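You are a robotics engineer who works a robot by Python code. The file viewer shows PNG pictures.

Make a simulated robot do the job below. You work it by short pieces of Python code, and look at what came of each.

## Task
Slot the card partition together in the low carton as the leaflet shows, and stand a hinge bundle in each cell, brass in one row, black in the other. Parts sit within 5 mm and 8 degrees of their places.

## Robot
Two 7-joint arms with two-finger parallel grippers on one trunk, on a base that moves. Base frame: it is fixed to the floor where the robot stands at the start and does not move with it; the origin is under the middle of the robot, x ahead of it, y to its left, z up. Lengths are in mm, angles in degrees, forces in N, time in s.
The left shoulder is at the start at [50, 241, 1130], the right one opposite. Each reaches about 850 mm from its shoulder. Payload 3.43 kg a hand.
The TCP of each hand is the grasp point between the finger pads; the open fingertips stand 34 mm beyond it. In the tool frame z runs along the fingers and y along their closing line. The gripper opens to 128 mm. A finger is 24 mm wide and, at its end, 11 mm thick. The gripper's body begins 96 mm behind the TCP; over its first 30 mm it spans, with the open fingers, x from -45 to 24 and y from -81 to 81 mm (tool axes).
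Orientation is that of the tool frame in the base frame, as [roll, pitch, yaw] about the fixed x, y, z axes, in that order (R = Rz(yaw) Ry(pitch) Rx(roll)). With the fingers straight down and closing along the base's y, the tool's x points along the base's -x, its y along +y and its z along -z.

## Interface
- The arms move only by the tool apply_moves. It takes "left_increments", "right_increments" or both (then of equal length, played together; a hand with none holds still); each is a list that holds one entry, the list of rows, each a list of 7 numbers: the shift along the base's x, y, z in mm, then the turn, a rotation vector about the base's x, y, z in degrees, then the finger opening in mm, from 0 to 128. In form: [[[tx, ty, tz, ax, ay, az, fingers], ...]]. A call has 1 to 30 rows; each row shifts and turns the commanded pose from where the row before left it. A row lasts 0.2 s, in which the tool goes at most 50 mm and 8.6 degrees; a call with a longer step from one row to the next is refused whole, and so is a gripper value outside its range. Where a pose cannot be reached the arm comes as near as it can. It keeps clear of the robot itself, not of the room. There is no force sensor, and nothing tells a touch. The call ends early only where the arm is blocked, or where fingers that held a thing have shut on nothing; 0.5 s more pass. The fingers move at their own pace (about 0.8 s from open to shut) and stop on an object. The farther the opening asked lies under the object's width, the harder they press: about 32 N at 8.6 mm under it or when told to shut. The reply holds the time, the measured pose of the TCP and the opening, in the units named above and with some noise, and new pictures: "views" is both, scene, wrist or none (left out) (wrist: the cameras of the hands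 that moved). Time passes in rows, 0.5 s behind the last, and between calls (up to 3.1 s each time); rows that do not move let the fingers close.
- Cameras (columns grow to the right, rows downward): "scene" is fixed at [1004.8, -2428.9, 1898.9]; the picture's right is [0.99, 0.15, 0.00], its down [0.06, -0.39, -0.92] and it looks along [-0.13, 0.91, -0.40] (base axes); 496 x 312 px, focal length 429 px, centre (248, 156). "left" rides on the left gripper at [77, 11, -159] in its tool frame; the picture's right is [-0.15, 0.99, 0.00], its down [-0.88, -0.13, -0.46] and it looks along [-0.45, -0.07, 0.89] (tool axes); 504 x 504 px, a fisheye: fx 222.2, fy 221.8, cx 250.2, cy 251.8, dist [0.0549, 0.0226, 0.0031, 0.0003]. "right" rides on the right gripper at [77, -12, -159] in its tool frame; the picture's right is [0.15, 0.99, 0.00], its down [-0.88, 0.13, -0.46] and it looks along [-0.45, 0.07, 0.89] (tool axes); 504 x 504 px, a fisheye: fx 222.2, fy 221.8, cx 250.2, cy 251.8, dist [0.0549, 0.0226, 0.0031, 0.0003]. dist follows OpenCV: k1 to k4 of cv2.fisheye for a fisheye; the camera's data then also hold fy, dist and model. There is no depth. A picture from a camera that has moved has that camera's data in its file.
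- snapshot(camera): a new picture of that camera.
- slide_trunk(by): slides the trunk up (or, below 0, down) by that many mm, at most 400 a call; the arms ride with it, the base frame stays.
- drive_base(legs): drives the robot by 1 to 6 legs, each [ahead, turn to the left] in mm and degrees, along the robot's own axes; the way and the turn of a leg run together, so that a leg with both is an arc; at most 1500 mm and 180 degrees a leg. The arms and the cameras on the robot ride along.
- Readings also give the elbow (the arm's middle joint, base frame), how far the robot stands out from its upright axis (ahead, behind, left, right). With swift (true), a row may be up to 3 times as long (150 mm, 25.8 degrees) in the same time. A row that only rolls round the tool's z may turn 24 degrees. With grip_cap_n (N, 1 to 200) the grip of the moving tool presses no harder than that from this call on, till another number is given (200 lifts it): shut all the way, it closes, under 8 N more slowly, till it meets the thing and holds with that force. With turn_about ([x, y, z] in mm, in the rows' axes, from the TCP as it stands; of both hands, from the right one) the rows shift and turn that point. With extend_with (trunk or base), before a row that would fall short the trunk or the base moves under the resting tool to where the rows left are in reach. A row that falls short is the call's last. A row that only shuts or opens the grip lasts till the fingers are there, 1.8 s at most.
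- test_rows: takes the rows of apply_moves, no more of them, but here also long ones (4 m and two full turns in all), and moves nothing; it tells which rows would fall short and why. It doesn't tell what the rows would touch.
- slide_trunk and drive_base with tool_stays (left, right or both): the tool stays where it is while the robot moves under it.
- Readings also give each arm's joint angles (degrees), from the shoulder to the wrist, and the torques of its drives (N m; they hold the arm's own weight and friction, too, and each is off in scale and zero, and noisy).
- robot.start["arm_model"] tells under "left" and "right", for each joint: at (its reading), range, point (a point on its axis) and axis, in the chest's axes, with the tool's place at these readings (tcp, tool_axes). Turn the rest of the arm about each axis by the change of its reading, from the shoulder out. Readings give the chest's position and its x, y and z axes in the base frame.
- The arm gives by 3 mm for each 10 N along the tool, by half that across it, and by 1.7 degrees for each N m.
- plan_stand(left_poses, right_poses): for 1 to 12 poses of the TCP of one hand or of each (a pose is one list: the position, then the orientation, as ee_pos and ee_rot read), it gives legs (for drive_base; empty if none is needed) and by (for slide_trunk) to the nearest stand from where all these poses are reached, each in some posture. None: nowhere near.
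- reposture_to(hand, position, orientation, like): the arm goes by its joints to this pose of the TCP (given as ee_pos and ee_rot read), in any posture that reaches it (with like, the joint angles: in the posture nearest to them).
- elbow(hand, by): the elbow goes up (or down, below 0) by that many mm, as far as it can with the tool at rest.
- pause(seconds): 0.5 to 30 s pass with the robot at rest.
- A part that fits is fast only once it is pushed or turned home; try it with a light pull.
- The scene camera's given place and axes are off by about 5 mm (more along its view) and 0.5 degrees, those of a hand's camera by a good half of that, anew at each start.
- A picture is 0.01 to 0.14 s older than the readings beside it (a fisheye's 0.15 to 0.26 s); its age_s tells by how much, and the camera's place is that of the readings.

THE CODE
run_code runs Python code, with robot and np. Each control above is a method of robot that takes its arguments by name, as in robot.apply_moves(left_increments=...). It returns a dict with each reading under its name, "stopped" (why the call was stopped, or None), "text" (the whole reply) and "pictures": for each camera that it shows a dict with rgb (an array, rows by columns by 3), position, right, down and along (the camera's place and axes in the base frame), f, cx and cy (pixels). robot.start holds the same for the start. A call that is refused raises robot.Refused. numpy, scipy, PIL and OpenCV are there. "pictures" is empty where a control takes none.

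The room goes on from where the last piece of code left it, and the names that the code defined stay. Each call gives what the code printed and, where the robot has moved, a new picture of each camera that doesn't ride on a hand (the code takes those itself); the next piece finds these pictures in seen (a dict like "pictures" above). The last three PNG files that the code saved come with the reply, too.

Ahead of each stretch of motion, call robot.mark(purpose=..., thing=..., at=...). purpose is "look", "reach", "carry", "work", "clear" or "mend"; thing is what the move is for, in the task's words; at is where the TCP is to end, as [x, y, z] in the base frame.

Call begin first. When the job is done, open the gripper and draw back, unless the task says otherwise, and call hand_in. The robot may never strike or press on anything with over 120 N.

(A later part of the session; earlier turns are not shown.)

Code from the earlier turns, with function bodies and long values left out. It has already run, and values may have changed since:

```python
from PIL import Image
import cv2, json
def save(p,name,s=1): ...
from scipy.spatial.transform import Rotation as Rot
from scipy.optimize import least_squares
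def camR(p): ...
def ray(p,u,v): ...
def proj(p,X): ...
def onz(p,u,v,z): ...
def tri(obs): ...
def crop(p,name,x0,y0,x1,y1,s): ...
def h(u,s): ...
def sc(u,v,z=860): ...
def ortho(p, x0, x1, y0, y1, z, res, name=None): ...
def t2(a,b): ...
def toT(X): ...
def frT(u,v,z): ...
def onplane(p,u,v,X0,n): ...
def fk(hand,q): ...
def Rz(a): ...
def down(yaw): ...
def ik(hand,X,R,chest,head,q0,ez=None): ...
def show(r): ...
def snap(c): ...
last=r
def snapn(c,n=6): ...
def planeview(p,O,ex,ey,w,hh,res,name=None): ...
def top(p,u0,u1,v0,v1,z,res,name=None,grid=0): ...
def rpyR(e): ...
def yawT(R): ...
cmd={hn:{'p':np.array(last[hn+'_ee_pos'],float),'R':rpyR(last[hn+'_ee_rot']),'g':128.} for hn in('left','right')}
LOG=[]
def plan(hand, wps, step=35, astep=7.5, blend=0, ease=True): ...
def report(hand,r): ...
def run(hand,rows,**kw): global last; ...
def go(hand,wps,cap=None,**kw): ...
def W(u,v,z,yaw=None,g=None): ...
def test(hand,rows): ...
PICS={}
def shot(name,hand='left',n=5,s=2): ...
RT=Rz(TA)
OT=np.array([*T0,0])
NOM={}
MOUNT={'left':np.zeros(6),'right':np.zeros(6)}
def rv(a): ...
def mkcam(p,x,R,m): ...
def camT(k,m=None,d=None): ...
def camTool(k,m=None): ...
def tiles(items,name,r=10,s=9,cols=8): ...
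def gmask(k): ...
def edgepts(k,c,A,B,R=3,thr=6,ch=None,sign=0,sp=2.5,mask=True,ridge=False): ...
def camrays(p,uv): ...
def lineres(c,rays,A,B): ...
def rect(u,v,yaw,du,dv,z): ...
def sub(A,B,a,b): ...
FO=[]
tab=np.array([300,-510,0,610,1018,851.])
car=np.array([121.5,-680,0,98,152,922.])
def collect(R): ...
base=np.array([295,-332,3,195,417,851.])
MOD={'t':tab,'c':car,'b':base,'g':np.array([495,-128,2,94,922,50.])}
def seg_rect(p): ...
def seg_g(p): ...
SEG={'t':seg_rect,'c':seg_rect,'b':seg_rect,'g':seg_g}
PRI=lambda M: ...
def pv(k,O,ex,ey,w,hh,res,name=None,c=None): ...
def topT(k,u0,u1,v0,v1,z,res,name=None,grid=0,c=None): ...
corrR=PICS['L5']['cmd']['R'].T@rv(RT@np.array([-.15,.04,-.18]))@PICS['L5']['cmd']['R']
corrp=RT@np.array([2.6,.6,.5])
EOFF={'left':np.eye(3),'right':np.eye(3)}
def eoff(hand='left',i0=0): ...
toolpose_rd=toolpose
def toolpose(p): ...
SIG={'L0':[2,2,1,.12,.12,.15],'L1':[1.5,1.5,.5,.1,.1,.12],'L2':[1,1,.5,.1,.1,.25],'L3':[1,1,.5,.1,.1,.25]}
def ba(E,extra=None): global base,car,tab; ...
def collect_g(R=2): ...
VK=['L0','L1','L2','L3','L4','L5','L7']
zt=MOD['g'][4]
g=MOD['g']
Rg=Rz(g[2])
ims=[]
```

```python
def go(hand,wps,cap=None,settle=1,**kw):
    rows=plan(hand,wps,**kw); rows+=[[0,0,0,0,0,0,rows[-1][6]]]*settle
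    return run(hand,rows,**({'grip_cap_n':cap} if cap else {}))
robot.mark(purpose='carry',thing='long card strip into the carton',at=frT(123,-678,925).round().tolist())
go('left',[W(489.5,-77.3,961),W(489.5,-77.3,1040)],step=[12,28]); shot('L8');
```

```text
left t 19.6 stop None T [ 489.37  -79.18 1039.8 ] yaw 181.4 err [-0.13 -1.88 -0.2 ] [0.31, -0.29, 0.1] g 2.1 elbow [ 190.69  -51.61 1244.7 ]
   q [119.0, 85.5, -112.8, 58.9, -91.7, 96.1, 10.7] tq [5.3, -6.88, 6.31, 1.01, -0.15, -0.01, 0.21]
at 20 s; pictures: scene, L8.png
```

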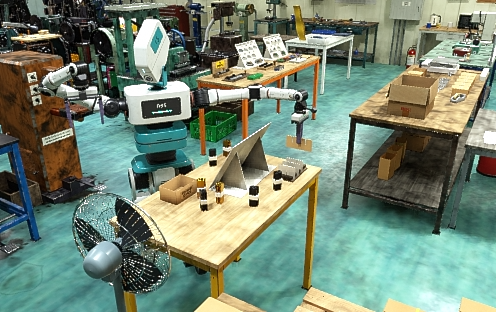

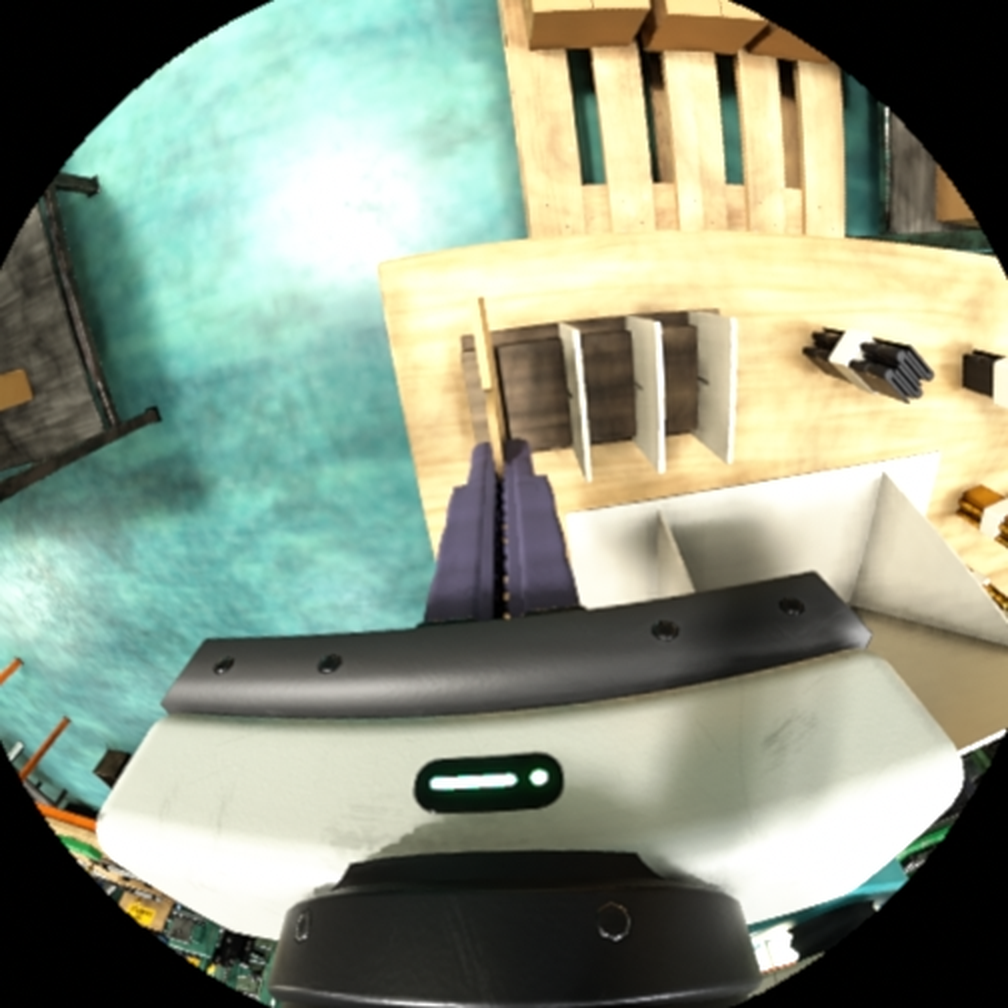

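```python
def sim(hand,rows):
    c=cmd[hand]; p=c['p'].copy(); R=c['R'].copy(); out=[]
    for x in rows:
        for k in range(3):
            p=p+np.array(x[:3])/3; R=rv(np.array(x[3:6])/3)@R; out.append((RT.T@(p-OT),RT.T@R))
    return out
def box(x,y,z,n=5): return np.array([[a,b,c] for a in np.linspace(*x,n) for b in np.linspace(*y,n) for c in np.linspace(*z,n)])
from scipy.spatial import cKDTree
LEAF=np.array([[(208+(360-208)*t)-(v+543)*.0524,v,850+268*t] for t in np.linspace(0,1,40) for v in np.linspace(-545,-120,60)])
BUN={'brass2':(232,-630),'brass3':(335,-625),'black2':(305,-715),'black3':(495,-565),'black4':(515,-355),'black1':(55,-300),'brass1':(45,-145),'brass4':(205,-55)}
def clear(hand,rows,pts,skip=()):
    S_=sim(hand,rows); hand_pts=np.vstack([box((-45,100),(-100,100),(-200,-96),6),box((-12,12),(-40,40),(-96,34))])
    A=np.vstack([np.vstack([pts,hand_pts])@R.T+p for p,R in S_]); t=cKDTree(A)
    o={'leaf':t.query(LEAF)[0].min()}
    for k,b in BUN.items():
        if k not in skip: o[k]=t.query(box((b[0]-25,b[0]+25),(b[1]-25,b[1]+25),(850,955),4))[0].min()
    print('rows',len(rows),{k:round(v) for k,v in o.items() if v<100})
LC=box((-77,77),(0,0),(0,80),9)
rows=plan('left',[W(460,-160,1190,170),W(345,-370,1245,140),W(200,-580,1180,105),W(124,-678,1030,90)],step=42,blend=2.5)
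clear('left',rows,LC); test('left',rows)
```

```text
rows 22 {'leaf': 10, 'brass2': 60}
every row is in reach
at 20 s; pictures: scene
```

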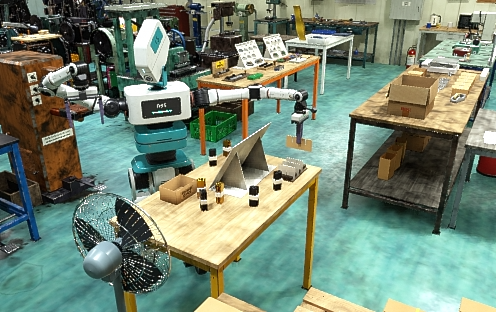

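```python
_clear=clear
def clear(hand,rows,pts,skip=()):
    S_=sim(hand,rows); hand_pts=np.vstack([box((-45,100),(-100,100),(-200,-96),6),box((-12,12),(-40,40),(-96,34))])
    A=np.vstack([np.vstack([pts,hand_pts])@R.T+p for p,R in S_]); t=cKDTree(A)
    o={'leaf':t.query(LEAF)[0].min()}
    for k,b in BUN.items():
        if k not in skip: o[k]=t.query(box((b[0]-25,b[0]+25),(b[1]-25,b[1]+25),(850,955),4))[0].min()
    print('rows',len(rows),{k:round(v) for k,v in o.items() if v<100}); return min(o.values())
rows=plan('left',[W(470,-170,1190,160),W(390,-330,1250,130),W(220,-560,1210,105),W(124,-678,1030,90)],step=42,blend=2)
m=clear('left',rows,LC); t=test('left',rows)
if m>28 and 'every row' in t['text']:
    run('left',rows+[[0]*7]); shot('L9'); shot('R9','right')
```

```text
rows 23 {'leaf': 33, 'brass2': 60}
every row is in reach
left t 24.6 stop None T [ 124.23 -678.41 1028.  ] yaw 90.3 err [ 0.23 -0.41 -2.  ] [-0.2, -0.2, 0.3] g 2.1 elbow [ 226.58 -407.42 1351.7 ]
   q [114.6, 11.2, -111.5, 97.7, -67.3, 71.8, 25.1] tq [11.94, 1.78, 6.84, -1.64, -0.08, -0.1, 0.12]
at 25 s; pictures: scene, L9.png, R9.png
```

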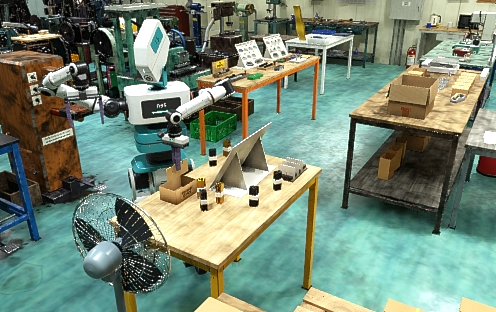

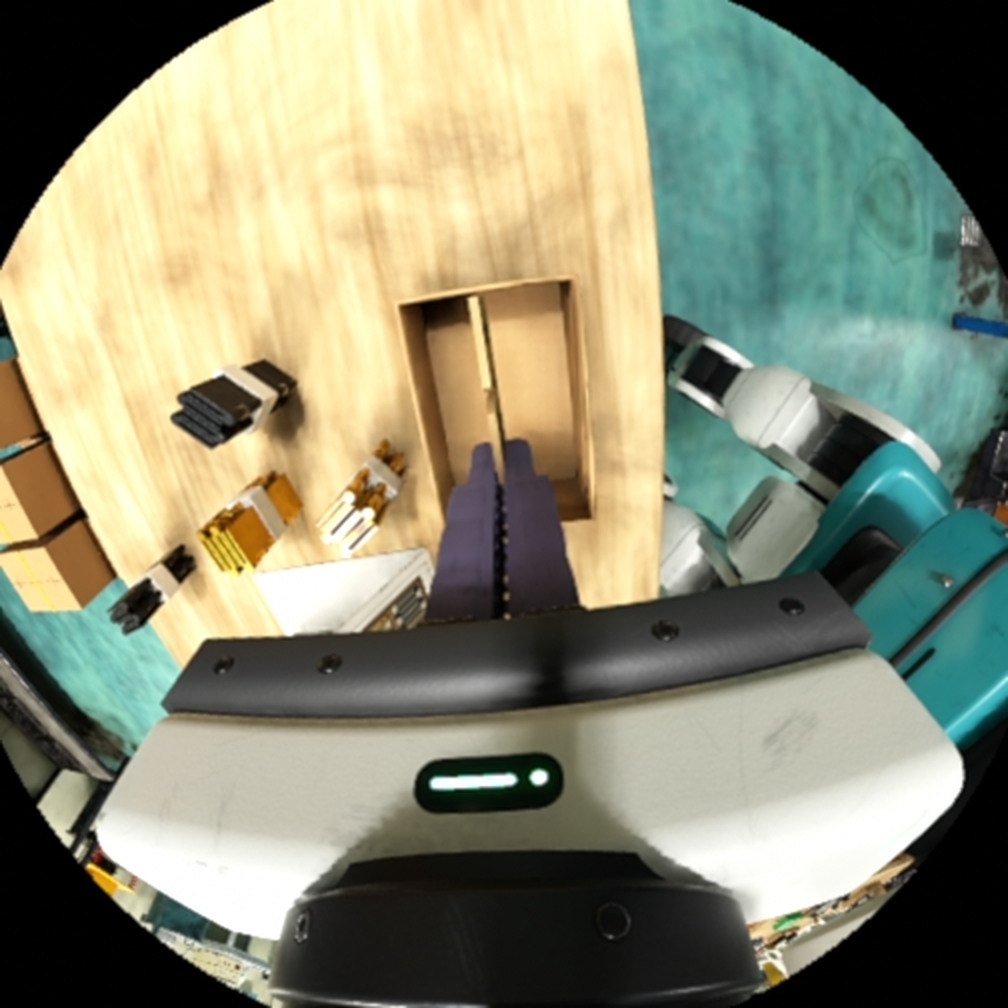

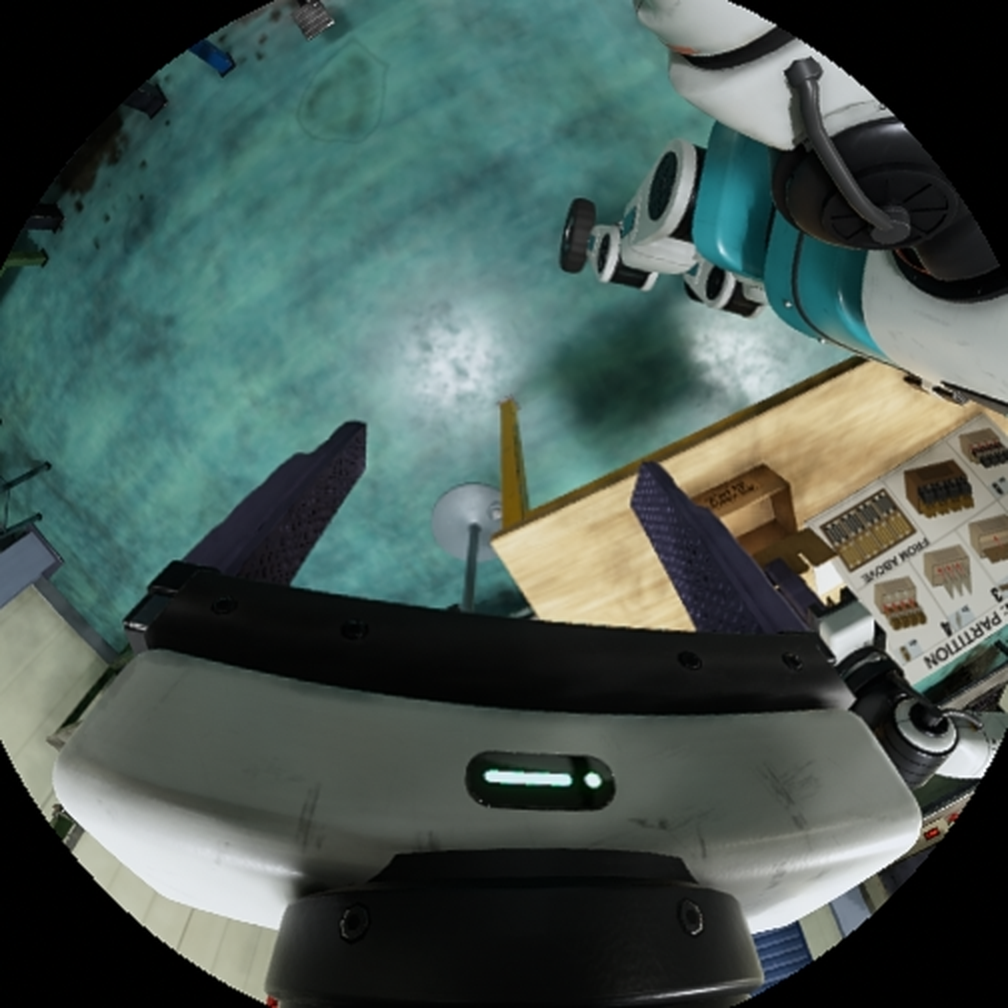

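```python
for hn in MOUNT: MOUNT[hn]=np.r_[MOUNT[hn][:6],0,0,0]
def mkcam(p,x,R,m):
    tm,Rm=NOM[p['hand']]; Rc=R@rv(m[3:6])@Rm; q=dict(p)
    q['position']=x+R@(tm+m[:3]); q['right'],q['down'],q['along']=Rc.T; q['x']=x;q['R']=R
    if len(m)>6: q['f']=p['f']*(1+m[6]/100); q['fy']=p['fy']*(1+m[6]/100); q['cx']=p['cx']+m[7]; q['cy']=p['cy']+m[8]
    return q
def camrays(p,uv):
    uv=np.asarray(uv,float).reshape(-1,2); x=(uv[:,0]-p['cx'])/p['f']; y=(uv[:,1]-p['cy'])/p['fy']; k=p['dist']; td=np.hypot(x,y); t=td.copy()
    for i in range(6):
        t2=t*t; t-=(t*(1+t2*(k[0]+t2*(k[1]+t2*(k[2]+t2*k[3]))))-td)/(1+t2*(3*k[0]+t2*(5*k[1]+t2*(7*k[2]+9*t2*k[3]))))
    s=np.sin(t)/np.maximum(td,1e-9); return np.stack([x*s,y*s,np.cos(t)],1)
SIG.update({'L2':[1.7,1.7,.6,.12,.12,.45],'L3':[1.7,1.7,.6,.12,.12,.45],'L4':[1,1,.7,.1,.1,.25],'L5':[.6,.6,1,.1,.1,.1]})
def seg_g(p):
    R=Rz(p[2]); o=np.array([p[0],p[1],p[4]]); out=[]
    for i in range(3): out.append((o+R@[-p[3]/2,-i*p[5],0],o+R@[p[3]/2,-i*p[5],0]))
    for i in range(3):
        for e in(-1,1): out.append((o+R@[e*p[3]/2,-i*p[5]+1.5,0],o+R@[e*p[3]/2,-i*p[5]+1.5,-70]))
    return out
SEG['g']=seg_g; MOD['g']=np.array([493,-126.5,1.1,97,930,49])
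PRI=lambda M:[(M['b'][5]-M['t'][5]-3)/2,(M['b'][3]-195)/1]
VIS={'t':{'L0':[0],'L1':[2,3],'L2':[0,2,3],'L3':[0,1,3],'L4':[0,1],'L5':[0,1],'L7':[0,1],'L8':[0,1],'L9':[1,3]},
 'c':{'L1':[0,1,2,3],'L2':[0,1,2,3],'L3':[0,1,2,3],'L9':[0,1,2,3]},
 'b':{'L3':[0,1,2],'L4':[0,1,2],'L5':[1,2],'L8':[0,1,2],'L9':[1,2]},
 'g':{'L3':[0,1,2],'L4':[0,1,2],'L5':[0,1,2,5,7,8],'L7':[0,1,2,5,7,8],'L8':[0,1,2,5,7,8]}}
def collect(R):
    E=[]
    for n,vis in VIS.items():
        Q=SEG[n](MOD[n])
        for k,ii in vis.items():
            if k not in VK: continue
            c=camT(k)
            for i in ii:
                a,b=.06,.94; kw={}
                if n=='t': kw=dict(R=R,thr=10,ch=[1,0,-1],sp=6); a,b=.01,.99
                if n[0]=='c': kw=dict(R=min(R,2.5),thr=6,ch=[.4,.4,.2],sign=-1,sp=3)
                if n=='b':
                    kw=dict(R=R,thr=6,ch=[-.8,0,1],sign=1,sp=4)
                    if i==0:a,b=.75,.97
                    if i==2:a,b=.03,.3
                if n=='g': kw=dict(R=R,thr=4,ch=[0,0,1],ridge=True,sp=4) if i<3 else dict(R=R,thr=6,ch=[-1,0,1],sp=2); a,b=((.06,.94) if i<3 else (.1,.55))
                e=edgepts(k,c,*sub(*Q[i],a,b),**kw)
                if len(e): E.append((k,n,i,e,None))
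    return E
def ba(E,extra=None):
    global tab,car,base
    names=list(MOD); ix=np.cumsum([11]+[len(MOD[n]) for n in names])
    def unp(x): return {n:x[ix[i]:ix[i+1]] for i,n in enumerate(names)}
    w=np.array([SIG.get(k,[.5,.5,.5,.08,.08,.1]) for k in VK])
    cache={}
    def f(x):
        m=x[:9]; M=unp(x); Q={n:SEG[n](v) for n,v in M.items()}; ds=x[ix[-1]:].reshape(-1,6)
        cs={k:camT(k,m,d) for k,d in zip(VK,ds)}
        key=tuple(m[6:9])
        if key not in cache: cache[key]=[camrays(cs[k],e) for k,n,i,e,_ in E]
        r=np.concatenate([lineres(cs[k],ry,*Q[n][i])/.4 for (k,n,i,e,_),ry in zip(E,cache[key])]); r=np.sign(r)*np.sqrt(2*(np.sqrt(1+r*r)-1))*.4
        ct=camTool('L1',m)
        rf=np.concatenate([(proj(ct,[xx*(12+x[9]),s_*(g/2+x[10]),34])-uv)/.6 for k,s_,xx,g,uv in FO])
        return np.r_[r,rf,m/[3,3,3,.3,.3,.3,.5,1,1],(ds/w).ravel(),PRI(M),extra(M,cs) if extra else []]
    x0=np.r_[MOUNT['left'],-.6,.6,np.concatenate([MOD[n] for n in names]),np.concatenate([PICS[k].get('d',np.zeros(6)) for k in VK])]
    s=least_squares(f,x0,max_nfev=12); x=s.x
    MOUNT['left']=x[:9]; MOD.update(unp(x)); tab,car,base=MOD['t'],MOD['c'],MOD['b']
    for k,d in zip(VK,x[ix[-1]:].reshape(-1,6)): PICS[k]['d']=d
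    sd=np.sqrt(np.diag(np.linalg.pinv(s.jac.T@s.jac))); print('cost',s.cost,'mount',x[:11],sd[:9])
    for n,v in unp(sd).items(): print(' ',n,MOD[n],v)
    return s
def resrep(E):
    for k,n,i,e,_ in E:
        c=camT(k); r_=lineres(c,camrays(c,e),*SEG[n](MOD[n])[i]); print(k,n,i,len(e),'%.2f'%(np.median(r_)),end=' | ')
    print()
    for k in VK: print(k,PICS[k]['d'])
VK=['L0','L1','L2','L3','L4','L5','L7','L8','L9']
import time; t0=time.time()
for R in(4,2): E=collect(R); s=ba(E)
resrep(E); print(time.time()-t0)
topT('L9',50,200,-780,-580,car[5],.16,'t.png',10); crop(PICS['L9'],'c.png',190,125,310,270,7)
```

```text
cost 98.08868895941838 mount [-0.74 -2.05  3.46  0.03  0.06 -0.12 -0.14 -1.03 -0.53 -0.62  0.54] [0.75 0.4  1.29 0.15 0.16 0.12 0.26 0.75 0.74]
  t [ 299.46 -507.47    0.05  608.2  1022.76  848.19] [0.48 0.88 0.09 1.39 2.14 1.86]
  c [ 123.56 -679.06    0.08   99.01  153.42  923.89] [0.56 0.67 0.26 0.58 0.69 1.74]
  b [ 292.58 -334.97    3.25  195.    421.66  853.49] [0.82 0.86 0.17 1.   1.52 1.72]
  g [ 491.59 -127.39    1.1    99.26  928.52   49.88] [0.93 0.44 0.25 0.88 1.83 0.35]
cost 88.03920574292867 mount [-0.76 -1.88  3.69  0.08  0.08 -0.09 -0.28 -1.06 -0.7  -0.62  0.56] [0.75 0.41 1.29 0.15 0.16 0.12 0.26 0.75 0.74]
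  t [ 299.5  -507.78    0.04  608.01 1023.42  848.59] [0.48 0.88 0.09 1.39 2.17 1.86]
  c [ 123.23 -679.09    0.01   99.7   153.48  924.24] [0.53 0.67 0.24 0.54 0.69 1.73]
  b [ 292.76 -335.07    3.23  195.    421.83  854.21] [0.81 0.86 0.17 1.   1.53 1.71]
  g [ 491.19 -127.5     1.08   99.28  927.94   50.05] [0.89 0.43 0.25 0.8  1.7  0.32]
L0 t 0 4 0.36 | L1 t 2 5 -0.58 | L1 t 3 33 -0.17 | L2 t 0 13 -0.01 | L2 t 2 27 0.11 | L2 t 3 58 -0.01 | L3 t 0 3 -0.05 | L3 t 1 31 0.17 | L3 t 3 32 0.16 | L4 t 0 15 0.02 | L4 t 1 24 -0.00 | L5 t 0 16 0.33 | L5 t 1 24 -0.02 | L7 t 0 26 0.00 | L7 t 1 23 -0.05 | L8 t 0 18 -0.57 | L8 t 1 24 -0.24 | L9 t 1 17 0.07 | L9 t 3 47 -0.04 | L1 c 0 11 -0.11 | L1 c 1 19 0.07 | L1 c 2 11 -0.00 | L1 c 3 10 0.30 | L2 c 0 13 0.13 | L2 c 1 22 0.07 | L2 c 2 15 0.11 | L2 c 3 23 0.13 | L3 c 0 8 -0.29 | L3 c 1 5 -0.16 | L3 c 3 13 -0.05 | L9 c 1 24 -0.06 | L9 c 2 25 0.00 | L9 c 3 32 -0.25 | L3 b 0 3 0.39 | L3 b 1 37 -0.09 | L3 b 2 5 0.33 | L4 b 0 4 -0.10 | L4 b 1 28 -0.32 | L4 b 2 4 0.63 | L5 b 1 35 -0.12 | L5 b 2 5 -0.09 | L8 b 1 41 0.55 | L8 b 2 4 -1.14 | L9 b 1 3 0.08 | L9 b 2 5 -0.26 | L3 g 1 1 0.53 | L3 g 2 3 0.50 | L4 g 0 12 0.13 | L4 g 1 11 -0.02 | L4 g 2 12 -0.29 | L5 g 0 11 0.02 | L5 g 1 17 -0.11 | L5 g 2 16 -0.45 | L5 g 5 5 0.01 | L5 g 7 6 0.08 | L5 g 8 3 -0.21 | L7 g 0 24 0.02 | L7 g 1 24 0.13 | L7 g 2 23 -0.00 | L7 g 5 10 -0.32 | L7 g 7 10 0.09 | L7 g 8 9 -0.07 | L8 g 0 16 -0.11 | L8 g 1 16 0.53 | L8 g 2 16 0.30 | L8 g 5 5 -0.16 | L8 g 7 5 0.44 | L8 g 8 5 0.64 | 
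L0 [-0.    1.54  0.17  0.03 -0.01  0.03]
L1 [-0.65 -0.53 -0.06  0.01  0.01  0.06]
L2 [-1.57  0.66  0.21 -0.05  0.07  0.19]
L3 [-1.07 -1.37  0.61 -0.11  0.07  0.17]
L4 [-2.29 -1.33  0.91 -0.11  0.14 -0.77]
L5 [-0.63 -0.38  3.42 -0.03  0.07 -0.07]
L7 [ 0.37 -0.08 -0.11  0.01 -0.01  0.02]
L8 [ 0.6   0.48 -1.64  0.13 -0.09  0.07]
L9 [ 0.34  0.22 -0.12  0.05 -0.03  0.09]
6.146882057189941
at 25 s; pictures: t.png, c.png
```

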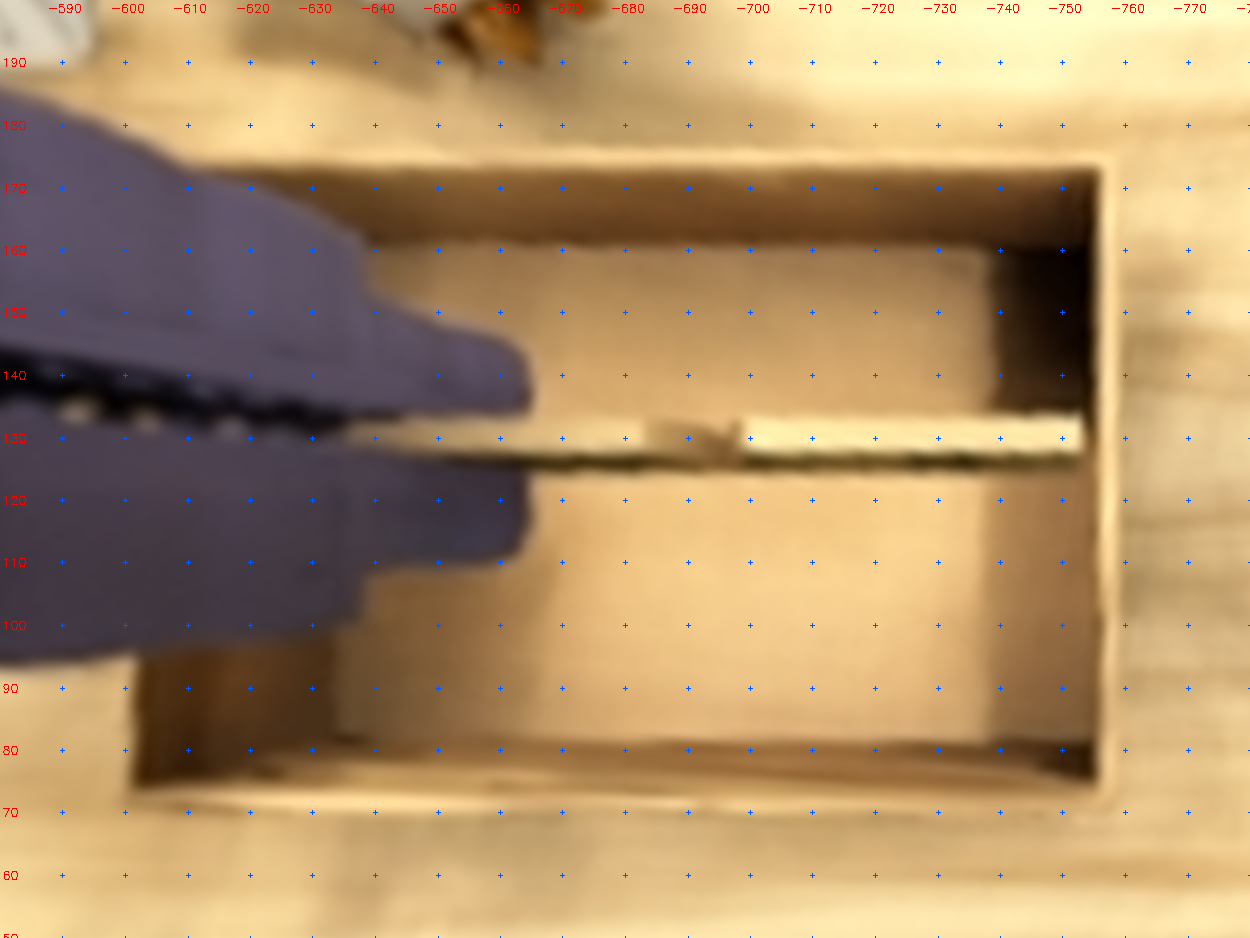

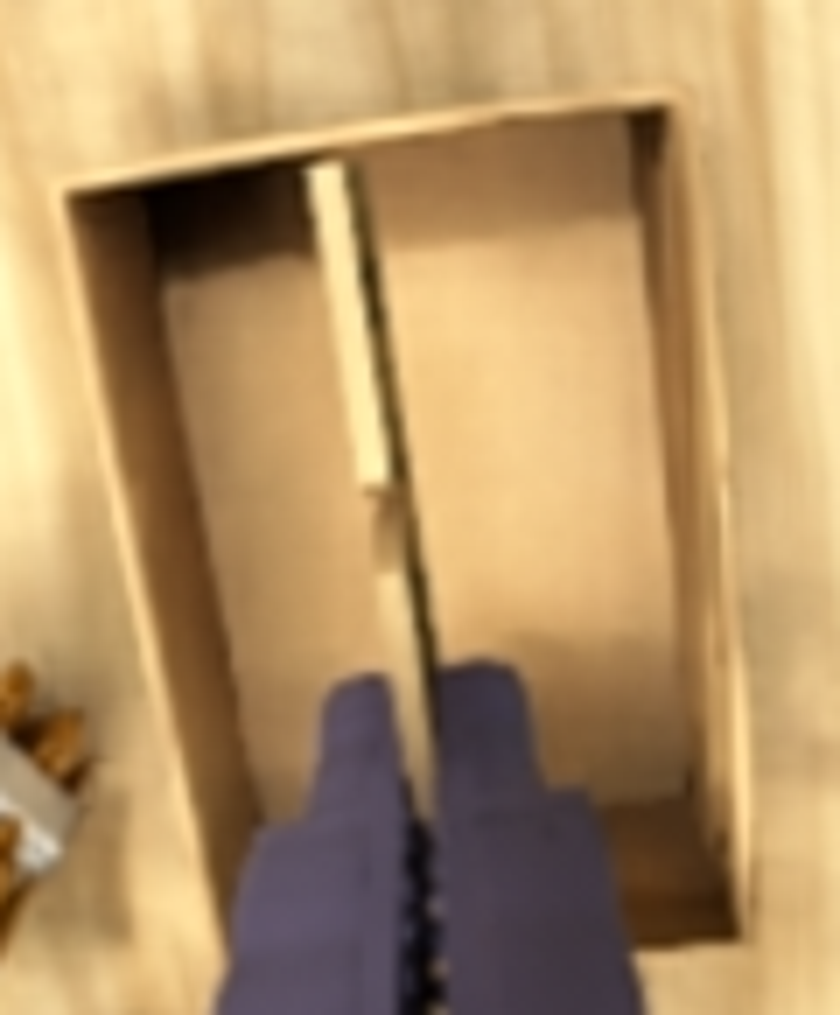

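```python
def rest(hand='left',t=.5):
    global last
    last=robot.pause(seconds=t); LOG.append((hand,dict(cmd[hand]),{k:v for k,v in last.items() if k!='pictures'})); report(hand,last)
def go(hand,wps,cap=None,**kw):
    return run(hand,plan(hand,wps,**kw),**({'grip_cap_n':cap} if cap else {}))
rest(); old=PICS['L9']; shot('L9',s=0)
print(np.abs(old['rgb'].astype(int)-PICS['L9']['rgb']).mean())
SIG.update({'L2':[4,4,.6,.15,.15,1.2],'L3':[4,4,.6,.15,.15,1.2],'L4':[2,3,2,.12,.12,1],'L5':[.7,2,4,.12,.12,.1],'L8':[.7,.7,6,.15,.15,.1]})
for R in(4,2): E=collect(R); s=ba(E)
resrep(E)
topT('L9',50,200,-780,-580,car[5],.16,'t.png',10)
Image.fromarray(np.hstack([topT(k,400,580,-150,-55,MOD['g'][4],.2,None,10) for k in['L5','L7']])).save('c.png')
```

```text
left t 25.1 stop None T [ 124.23 -678.41 1028.4 ] yaw 90.3 err [ 0.23 -0.41 -1.6 ] [-0.1, -0.2, 0.3] g 2.1 elbow [ 226.58 -407.42 1351.7 ]
   q [114.6, 11.2, -111.5, 97.7, -67.3, 71.9, 25.0] tq [11.96, 1.37, 6.65, -1.95, -0.1, -0.02, 0.15]
4.226801986226589
cost 58.287222403355095 mount [-1.16 -1.97  4.05  0.03  0.17 -0.12 -0.24 -0.92 -0.82 -0.65  0.45] [0.78 0.43 1.31 0.16 0.17 0.12 0.26 0.77 0.76]
  t [ 299.12 -508.18    0.03  608.23 1024.11  847.64] [0.5  0.9  0.1  1.46 2.2  1.89]
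  c [ 122.95 -679.29   -0.05   99.64  153.48  924.  ] [0.54 0.69 0.24 0.55 0.72 1.77]
  b [ 292.67 -335.01    3.1   195.    422.26  853.15] [0.87 0.93 0.16 1.   1.58 1.77]
  g [ 491.23 -127.52    1.06   99.23  927.29   49.93] [1.02 0.58 0.25 1.   1.95 0.42]
cost 50.12517560575069 mount [-1.14 -1.92  4.15  0.02  0.15 -0.12 -0.31 -0.83 -0.84 -0.65  0.46] [0.78 0.42 1.31 0.15 0.16 0.12 0.26 0.77 0.76]
  t [ 299.22 -508.15    0.03  607.96 1023.72  848.2 ] [0.5  0.91 0.1  1.45 2.18 1.88]
  c [ 122.95 -679.26   -0.05   99.75  153.56  923.97] [0.54 0.69 0.24 0.55 0.72 1.77]
  b [ 292.8  -334.98    3.12  195.    421.96  853.59] [0.86 0.93 0.16 1.   1.56 1.76]
  g [ 491.03 -127.58    1.07   99.24  927.07   50.  ] [0.99 0.56 0.25 0.94 1.84 0.38]
L0 t 0 4 0.30 | L1 t 2 5 -0.39 | L1 t 3 33 -0.18 | L2 t 0 13 0.11 | L2 t 2 27 0.09 | L2 t 3 58 -0.01 | L3 t 0 3 0.04 | L3 t 1 32 0.13 | L3 t 3 32 0.13 | L4 t 0 15 -0.10 | L4 t 1 24 -0.01 | L5 t 0 16 -0.02 | L5 t 1 24 -0.11 | L7 t 0 26 -0.11 | L7 t 1 22 0.02 | L8 t 0 18 0.10 | L8 t 1 23 0.01 | L9 t 1 21 0.05 | L9 t 3 47 0.00 | L1 c 0 11 0.01 | L1 c 1 19 0.03 | L1 c 2 11 0.10 | L1 c 3 10 0.30 | L2 c 0 13 0.13 | L2 c 1 22 0.07 | L2 c 2 15 0.11 | L2 c 3 23 0.15 | L3 c 0 8 -0.21 | L3 c 1 5 -0.09 | L3 c 3 13 -0.00 | L9 c 1 24 -0.12 | L9 c 2 25 -0.00 | L9 c 3 34 -0.17 | L3 b 0 3 0.52 | L3 b 1 37 -0.01 | L3 b 2 5 0.17 | L4 b 0 4 -0.14 | L4 b 1 27 -0.01 | L4 b 2 4 0.60 | L5 b 1 35 -0.00 | L5 b 2 5 -0.11 | L8 b 1 42 0.11 | L8 b 2 5 -0.29 | L9 b 1 4 -0.21 | L9 b 2 4 -0.21 | L3 g 1 1 0.48 | L3 g 2 3 0.58 | L4 g 0 12 0.19 | L4 g 1 11 0.11 | L4 g 2 12 -0.03 | L5 g 0 11 0.01 | L5 g 1 17 0.12 | L5 g 2 16 -0.23 | L5 g 5 5 0.00 | L5 g 7 6 0.06 | L5 g 8 3 -0.12 | L7 g 0 24 0.00 | L7 g 1 24 0.12 | L7 g 2 22 0.01 | L7 g 5 9 -0.36 | L7 g 7 10 0.00 | L7 g 8 9 -0.06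 | L8 g 0 17 -0.11 | L8 g 1 16 0.12 | L8 g 2 16 -0.24 | L8 g 5 5 -0.12 | L8 g 7 5 0.48 | L8 g 8 5 0.66 | 
L0 [-0.    1.52  0.17  0.03 -0.01  0.03]
L1 [-0.79 -0.71 -0.05  0.    0.02  0.05]
L2 [-2.03  0.74  0.21 -0.07  0.03  0.17]
L3 [-1.2  -1.63  0.55 -0.1   0.07  0.12]
L4 [-2.83 -1.67  1.45 -0.08  0.06 -0.87]
L5 [-0.72 -0.45  3.79  0.02  0.06 -0.06]
L7 [ 0.36 -0.13 -0.48  0.02 -0.01  0.02]
L8 [ 0.27 -0.12 -4.75  0.16 -0.13 -0.02]
L9 [ 0.18  0.26 -0.16  0.03 -0.    0.09]
at 25 s; pictures: scene, t.png, c.png
```

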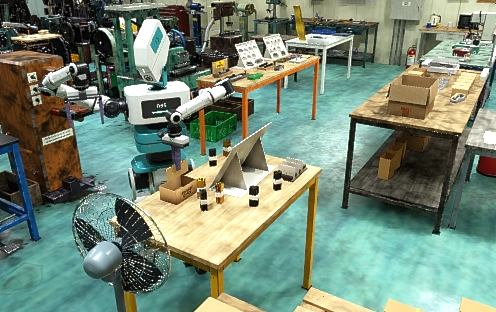

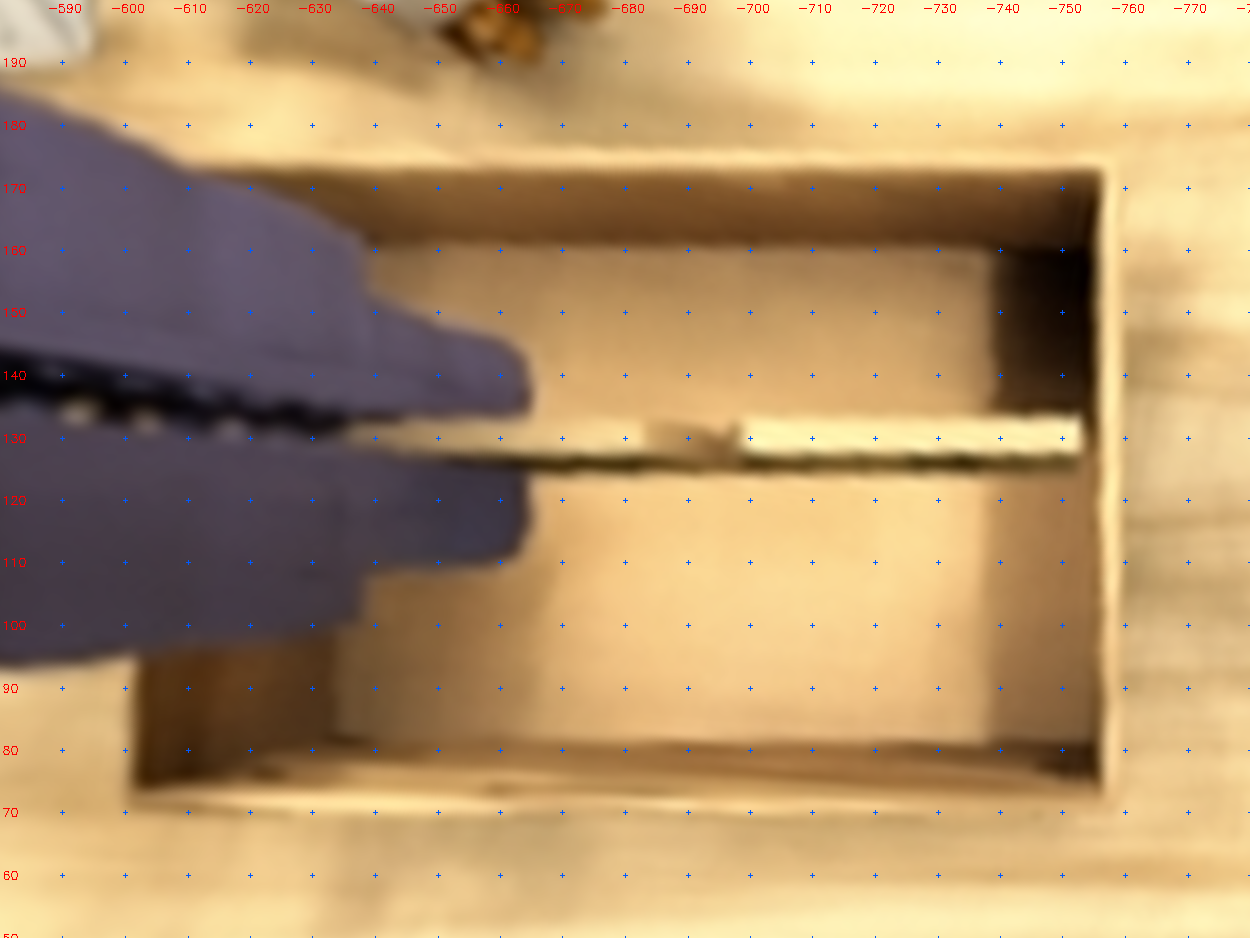

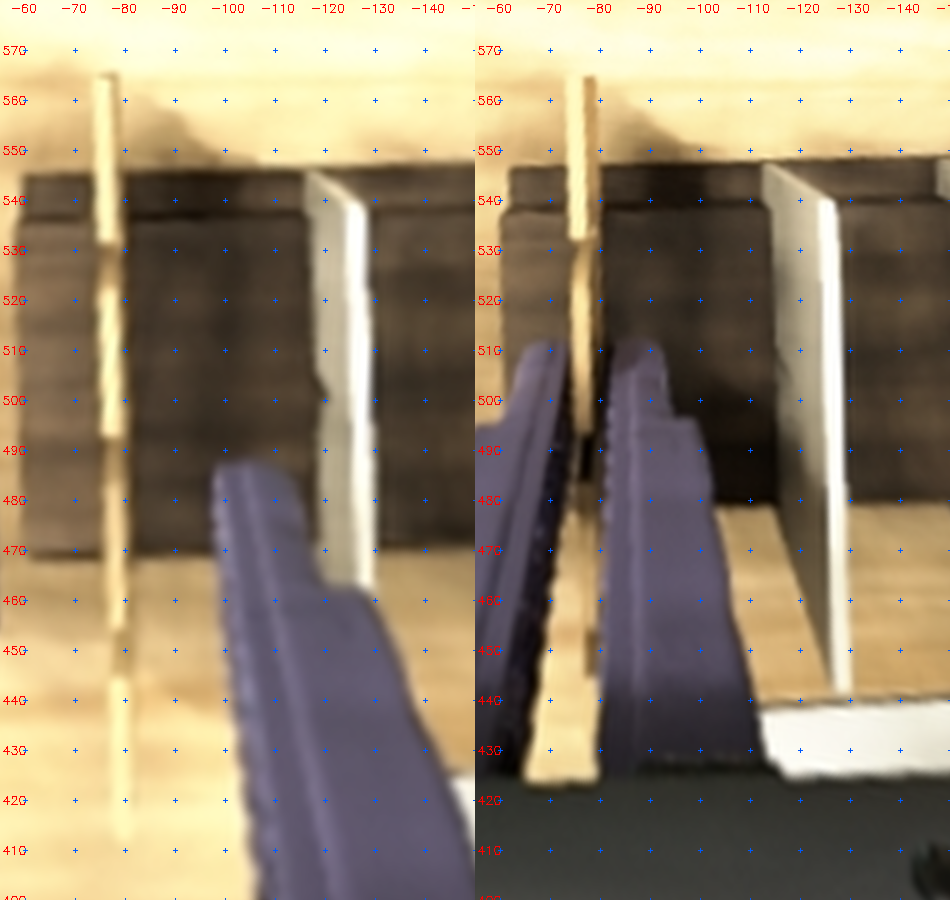

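```python
def shift(a,b,x0,y0,x1,y1):
    A=cv2.cvtColor(a['rgb'],cv2.COLOR_RGB2GRAY).astype(np.float32); B=cv2.cvtColor(b['rgb'],cv2.COLOR_RGB2GRAY).astype(np.float32)
    w=np.array([[1,0,x0],[0,1,y0]],np.float32)
    cc,w=cv2.findTransformECC(A[y0:y1,x0:x1],B,w,cv2.MOTION_TRANSLATION,(3,100,1e-6),None,1); return w[:,2]-[x0,y0]
for bx in[(80,170,160,230),(190,135,230,200),(265,130,300,200),(340,160,420,240),(225,140,255,240)]: print(shift(old,PICS['L9'],*bx))
print([ (k,PICS[k]['age_s']) for k in PICS])
print(shift(PICS['L6'],PICS['L7'],290,150,440,280))
c=camTool('L9')
for nm,uv in {'end':(190+h(326,7),125+h(162,7)),'slotA':(190+h(377,7),125+h(488,7)),'slotB':(190+h(388,7),125+h(572,7))}.items(): print(nm,onz(c,*uv,4))
g=MOD['g']; Rg=Rz(g[2]); ims=[]
for k,i,off in(('L7',2,1.5),('L5',2,1.5),('L8',2,1.5)):
    o=np.array([g[0],g[1],g[4]])+Rg@[60,-i*g[5]+off,10]; im=pv(k,o,Rg@[-1,0,0],[0,0,-1],120,100,.25).copy()
    for a in range(0,480,40):
        for b in range(0,400,40): cv2.drawMarker(im,(a,b),(0,90,255),cv2.MARKER_CROSS,4,1)
    ims.append(im)
Image.fromarray(np.hstack(ims)).save('c.png')
crop(PICS['R9'],'t.png',335,220,440,310,10)
```

```text
[-0.22 -0.38]
[-0.01 -0.3 ]
[-0.04 -0.43]
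[-0.15  0.25]
[-0.03 -0.26]
[('L1', 0.214), ('R1', 0.242), ('L2', 0.219), ('L3', 0.241), ('L4', 0.229), ('L5', 0.232), ('L0', 0.224), ('R0', 0.219), ('L6', 0.218), ('L7', 0.236), ('L8', 0.223), ('L9', 0.228), ('R9', 0.245)]
[0.53 0.62]
end [75.64  0.17  4.  ]
slotA [42.03  0.09  4.  ]
slotB [32.9  -0.15  4.  ]
at 25 s; pictures: c.png, t.png
```

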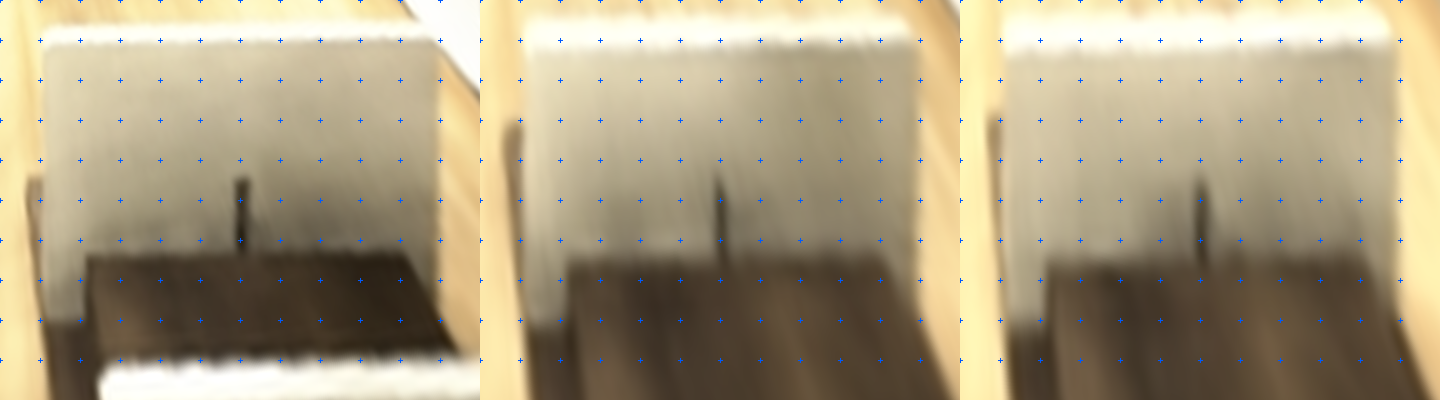

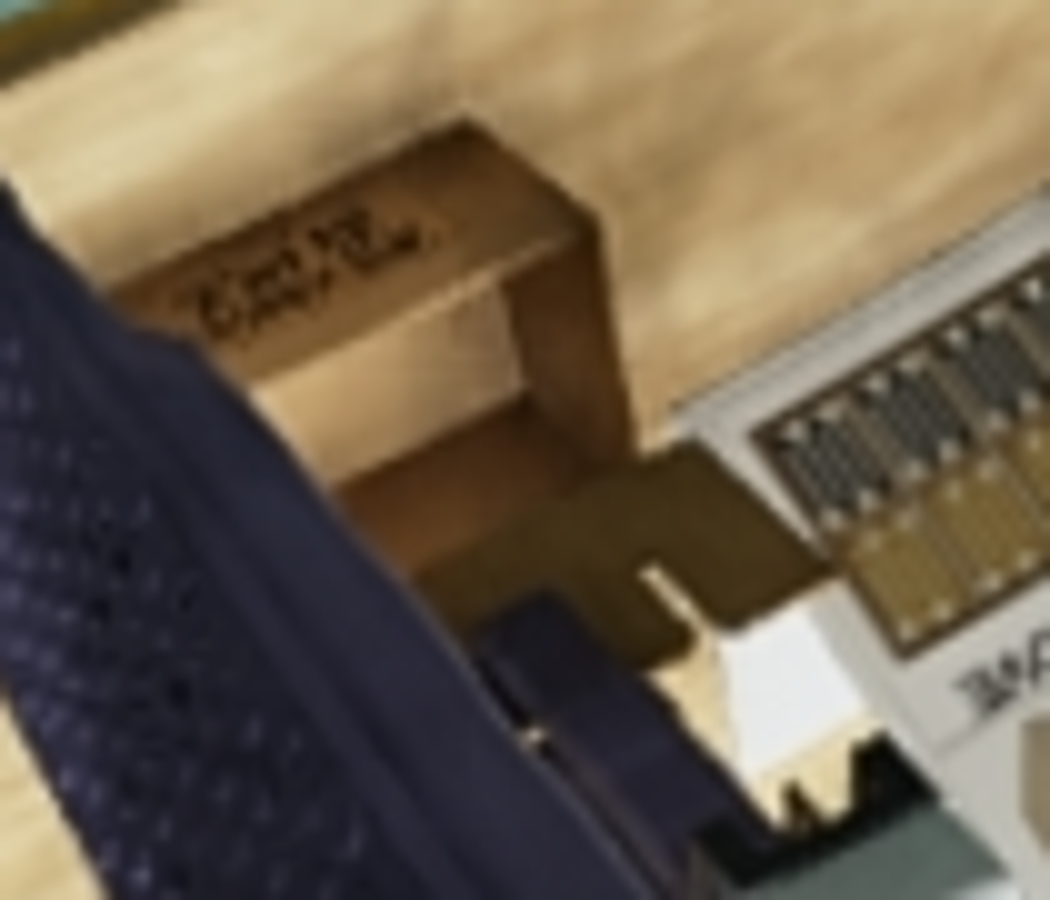

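```python
go('left',[W(122.8,-680.5,1004,104),W(122.8,-680.5,975,104)],step=[12,10],astep=6); shot('L10',s=0)
crop(PICS['L10'],'c.png',160,100,340,300,5)
```

```text
left t 27.0 stop None T [ 120.91 -681.1   974.6 ] yaw 104.1 err [-1.89 -0.6  -0.4 ] [0.15, -0.17, 0.1] g 2.1 elbow [ 227.13 -425.08 1325.7 ]
   q [110.5, 8.3, -116.7, 97.2, -71.1, 65.6, 40.6] tq [12.02, 1.63, 6.36, -1.29, -0.2, -0.15, 0.18]
at 27 s; pictures: scene, c.png
```

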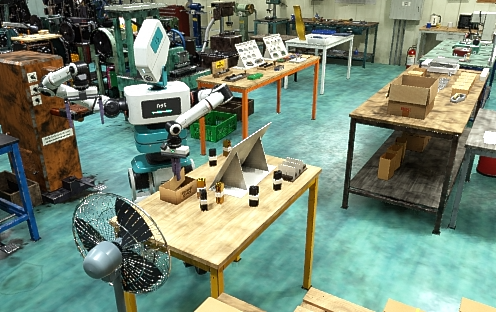

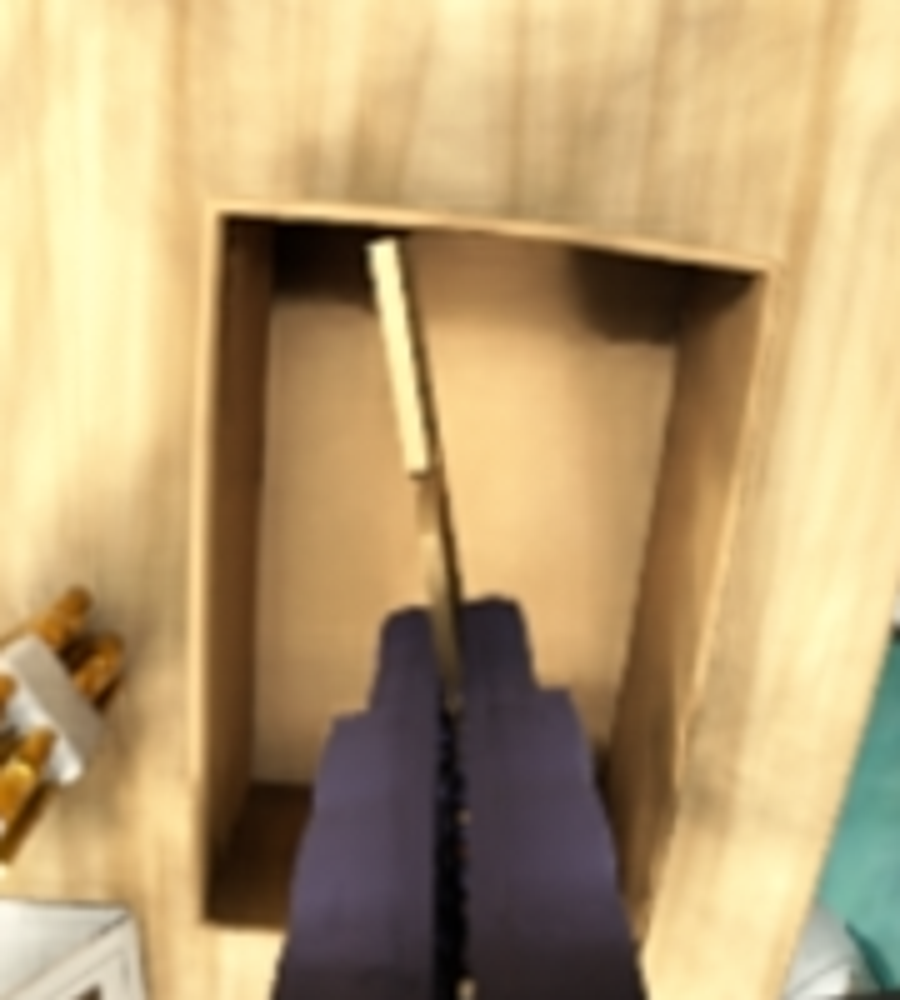

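```python
def fitcar(k,sides=(0,1,2,3),free=False,R=(3,1.5),ranges=None,c0=None,show=True):
    c=camT(k); par=np.array(car if c0 is None else c0,float)
    for R_ in R:
        Q=seg_rect(par); E=[]
        for i in sides:
            for a,b in (ranges or {}).get(i,[(.04,.96)]):
                e=edgepts(k,c,*sub(*Q[i],a,b),R_,thr=8,ch=[.4,.4,.2],sign=-1,sp=2)
                if len(e): E.append((i,camrays(c,e)))
        p0=np.array(car if c0 is None else c0,float)
        def f(x):
            Q=seg_rect(x); return np.r_[np.concatenate([lineres(c,ry,*Q[i]) for i,ry in E]),(x-p0)*[.01,.01,.01,.01 if free else 30,.01 if free else 30,30 if free else .3]]
        s=least_squares(f,par,loss='soft_l1',f_scale=.3); par=s.x
    if show: print(k,'carton',par,[(i,len(ry),round(float(np.median(lineres(c,ry,*seg_rect(par)[i]))),2)) for i,ry in E])
    return par
fitcar('L9');fitcar('L10');fitcar('L10',free=True)
topT('L10',50,200,-780,-580,car[5],.16,'t.png',10);
```

```text
L9 carton [ 122.89 -679.34   -0.08   99.75  153.56  924.69] [(1, 37, 0.01), (2, 40, -0.0), (3, 54, -0.05)]
L10 carton [ 123.69 -679.57   -0.23   99.75  153.56  923.19] [(1, 61, -0.01), (2, 50, 0.01), (3, 43, 0.02)]
L10 carton [ 123.73 -679.51   -0.23   99.37  153.68  923.97] [(1, 61, -0.0), (2, 50, 0.01), (3, 42, 0.02)]
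at 27 s; pictures: t.png
```

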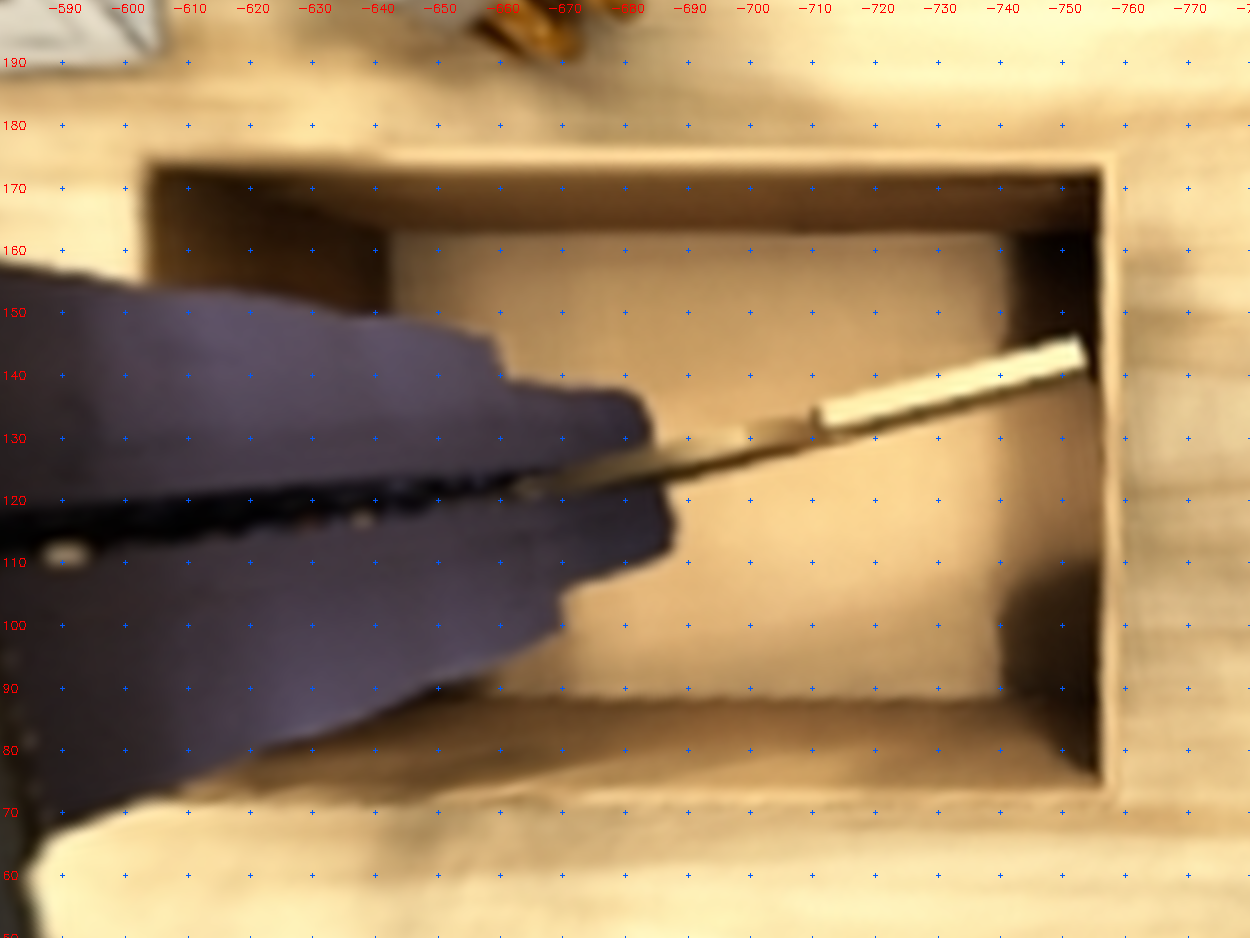

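```python
go('left',[W(123.1,-680.6,955,94),W(123.1,-680.6,934,89.85)],step=8,astep=3.5); shot('L11',s=0)
fitcar('L11');fitcar('L11',free=True)
topT('L11',50,200,-780,-580,car[5],.16,'t.png',10);
crop(PICS['L11'],'c.png',150,100,350,320,5)
```

```text
left t 28.6 stop None T [ 123.25 -681.53  932.5 ] yaw 90.2 err [ 0.15 -0.93 -1.5 ] [-0.4, -0.1, 0.35] g 2.1 elbow [ 228.93 -430.93 1301.8 ]
   q [105.3, 8.0, -118.5, 96.6, -76.7, 62.5, 28.3] tq [12.02, 0.74, 6.47, -1.23, -0.17, -0.1, 0.2]
L11 carton [ 122.67 -679.76   -0.37   99.75  153.56  921.97] [(1, 53, 0.02), (2, 62, 0.05), (3, 72, 0.01)]
L11 carton [ 122.57 -679.66   -0.37   98.55  153.75  923.97] [(1, 53, 0.01), (2, 62, 0.05), (3, 72, 0.01)]
at 29 s; pictures: scene, t.png, c.png
```

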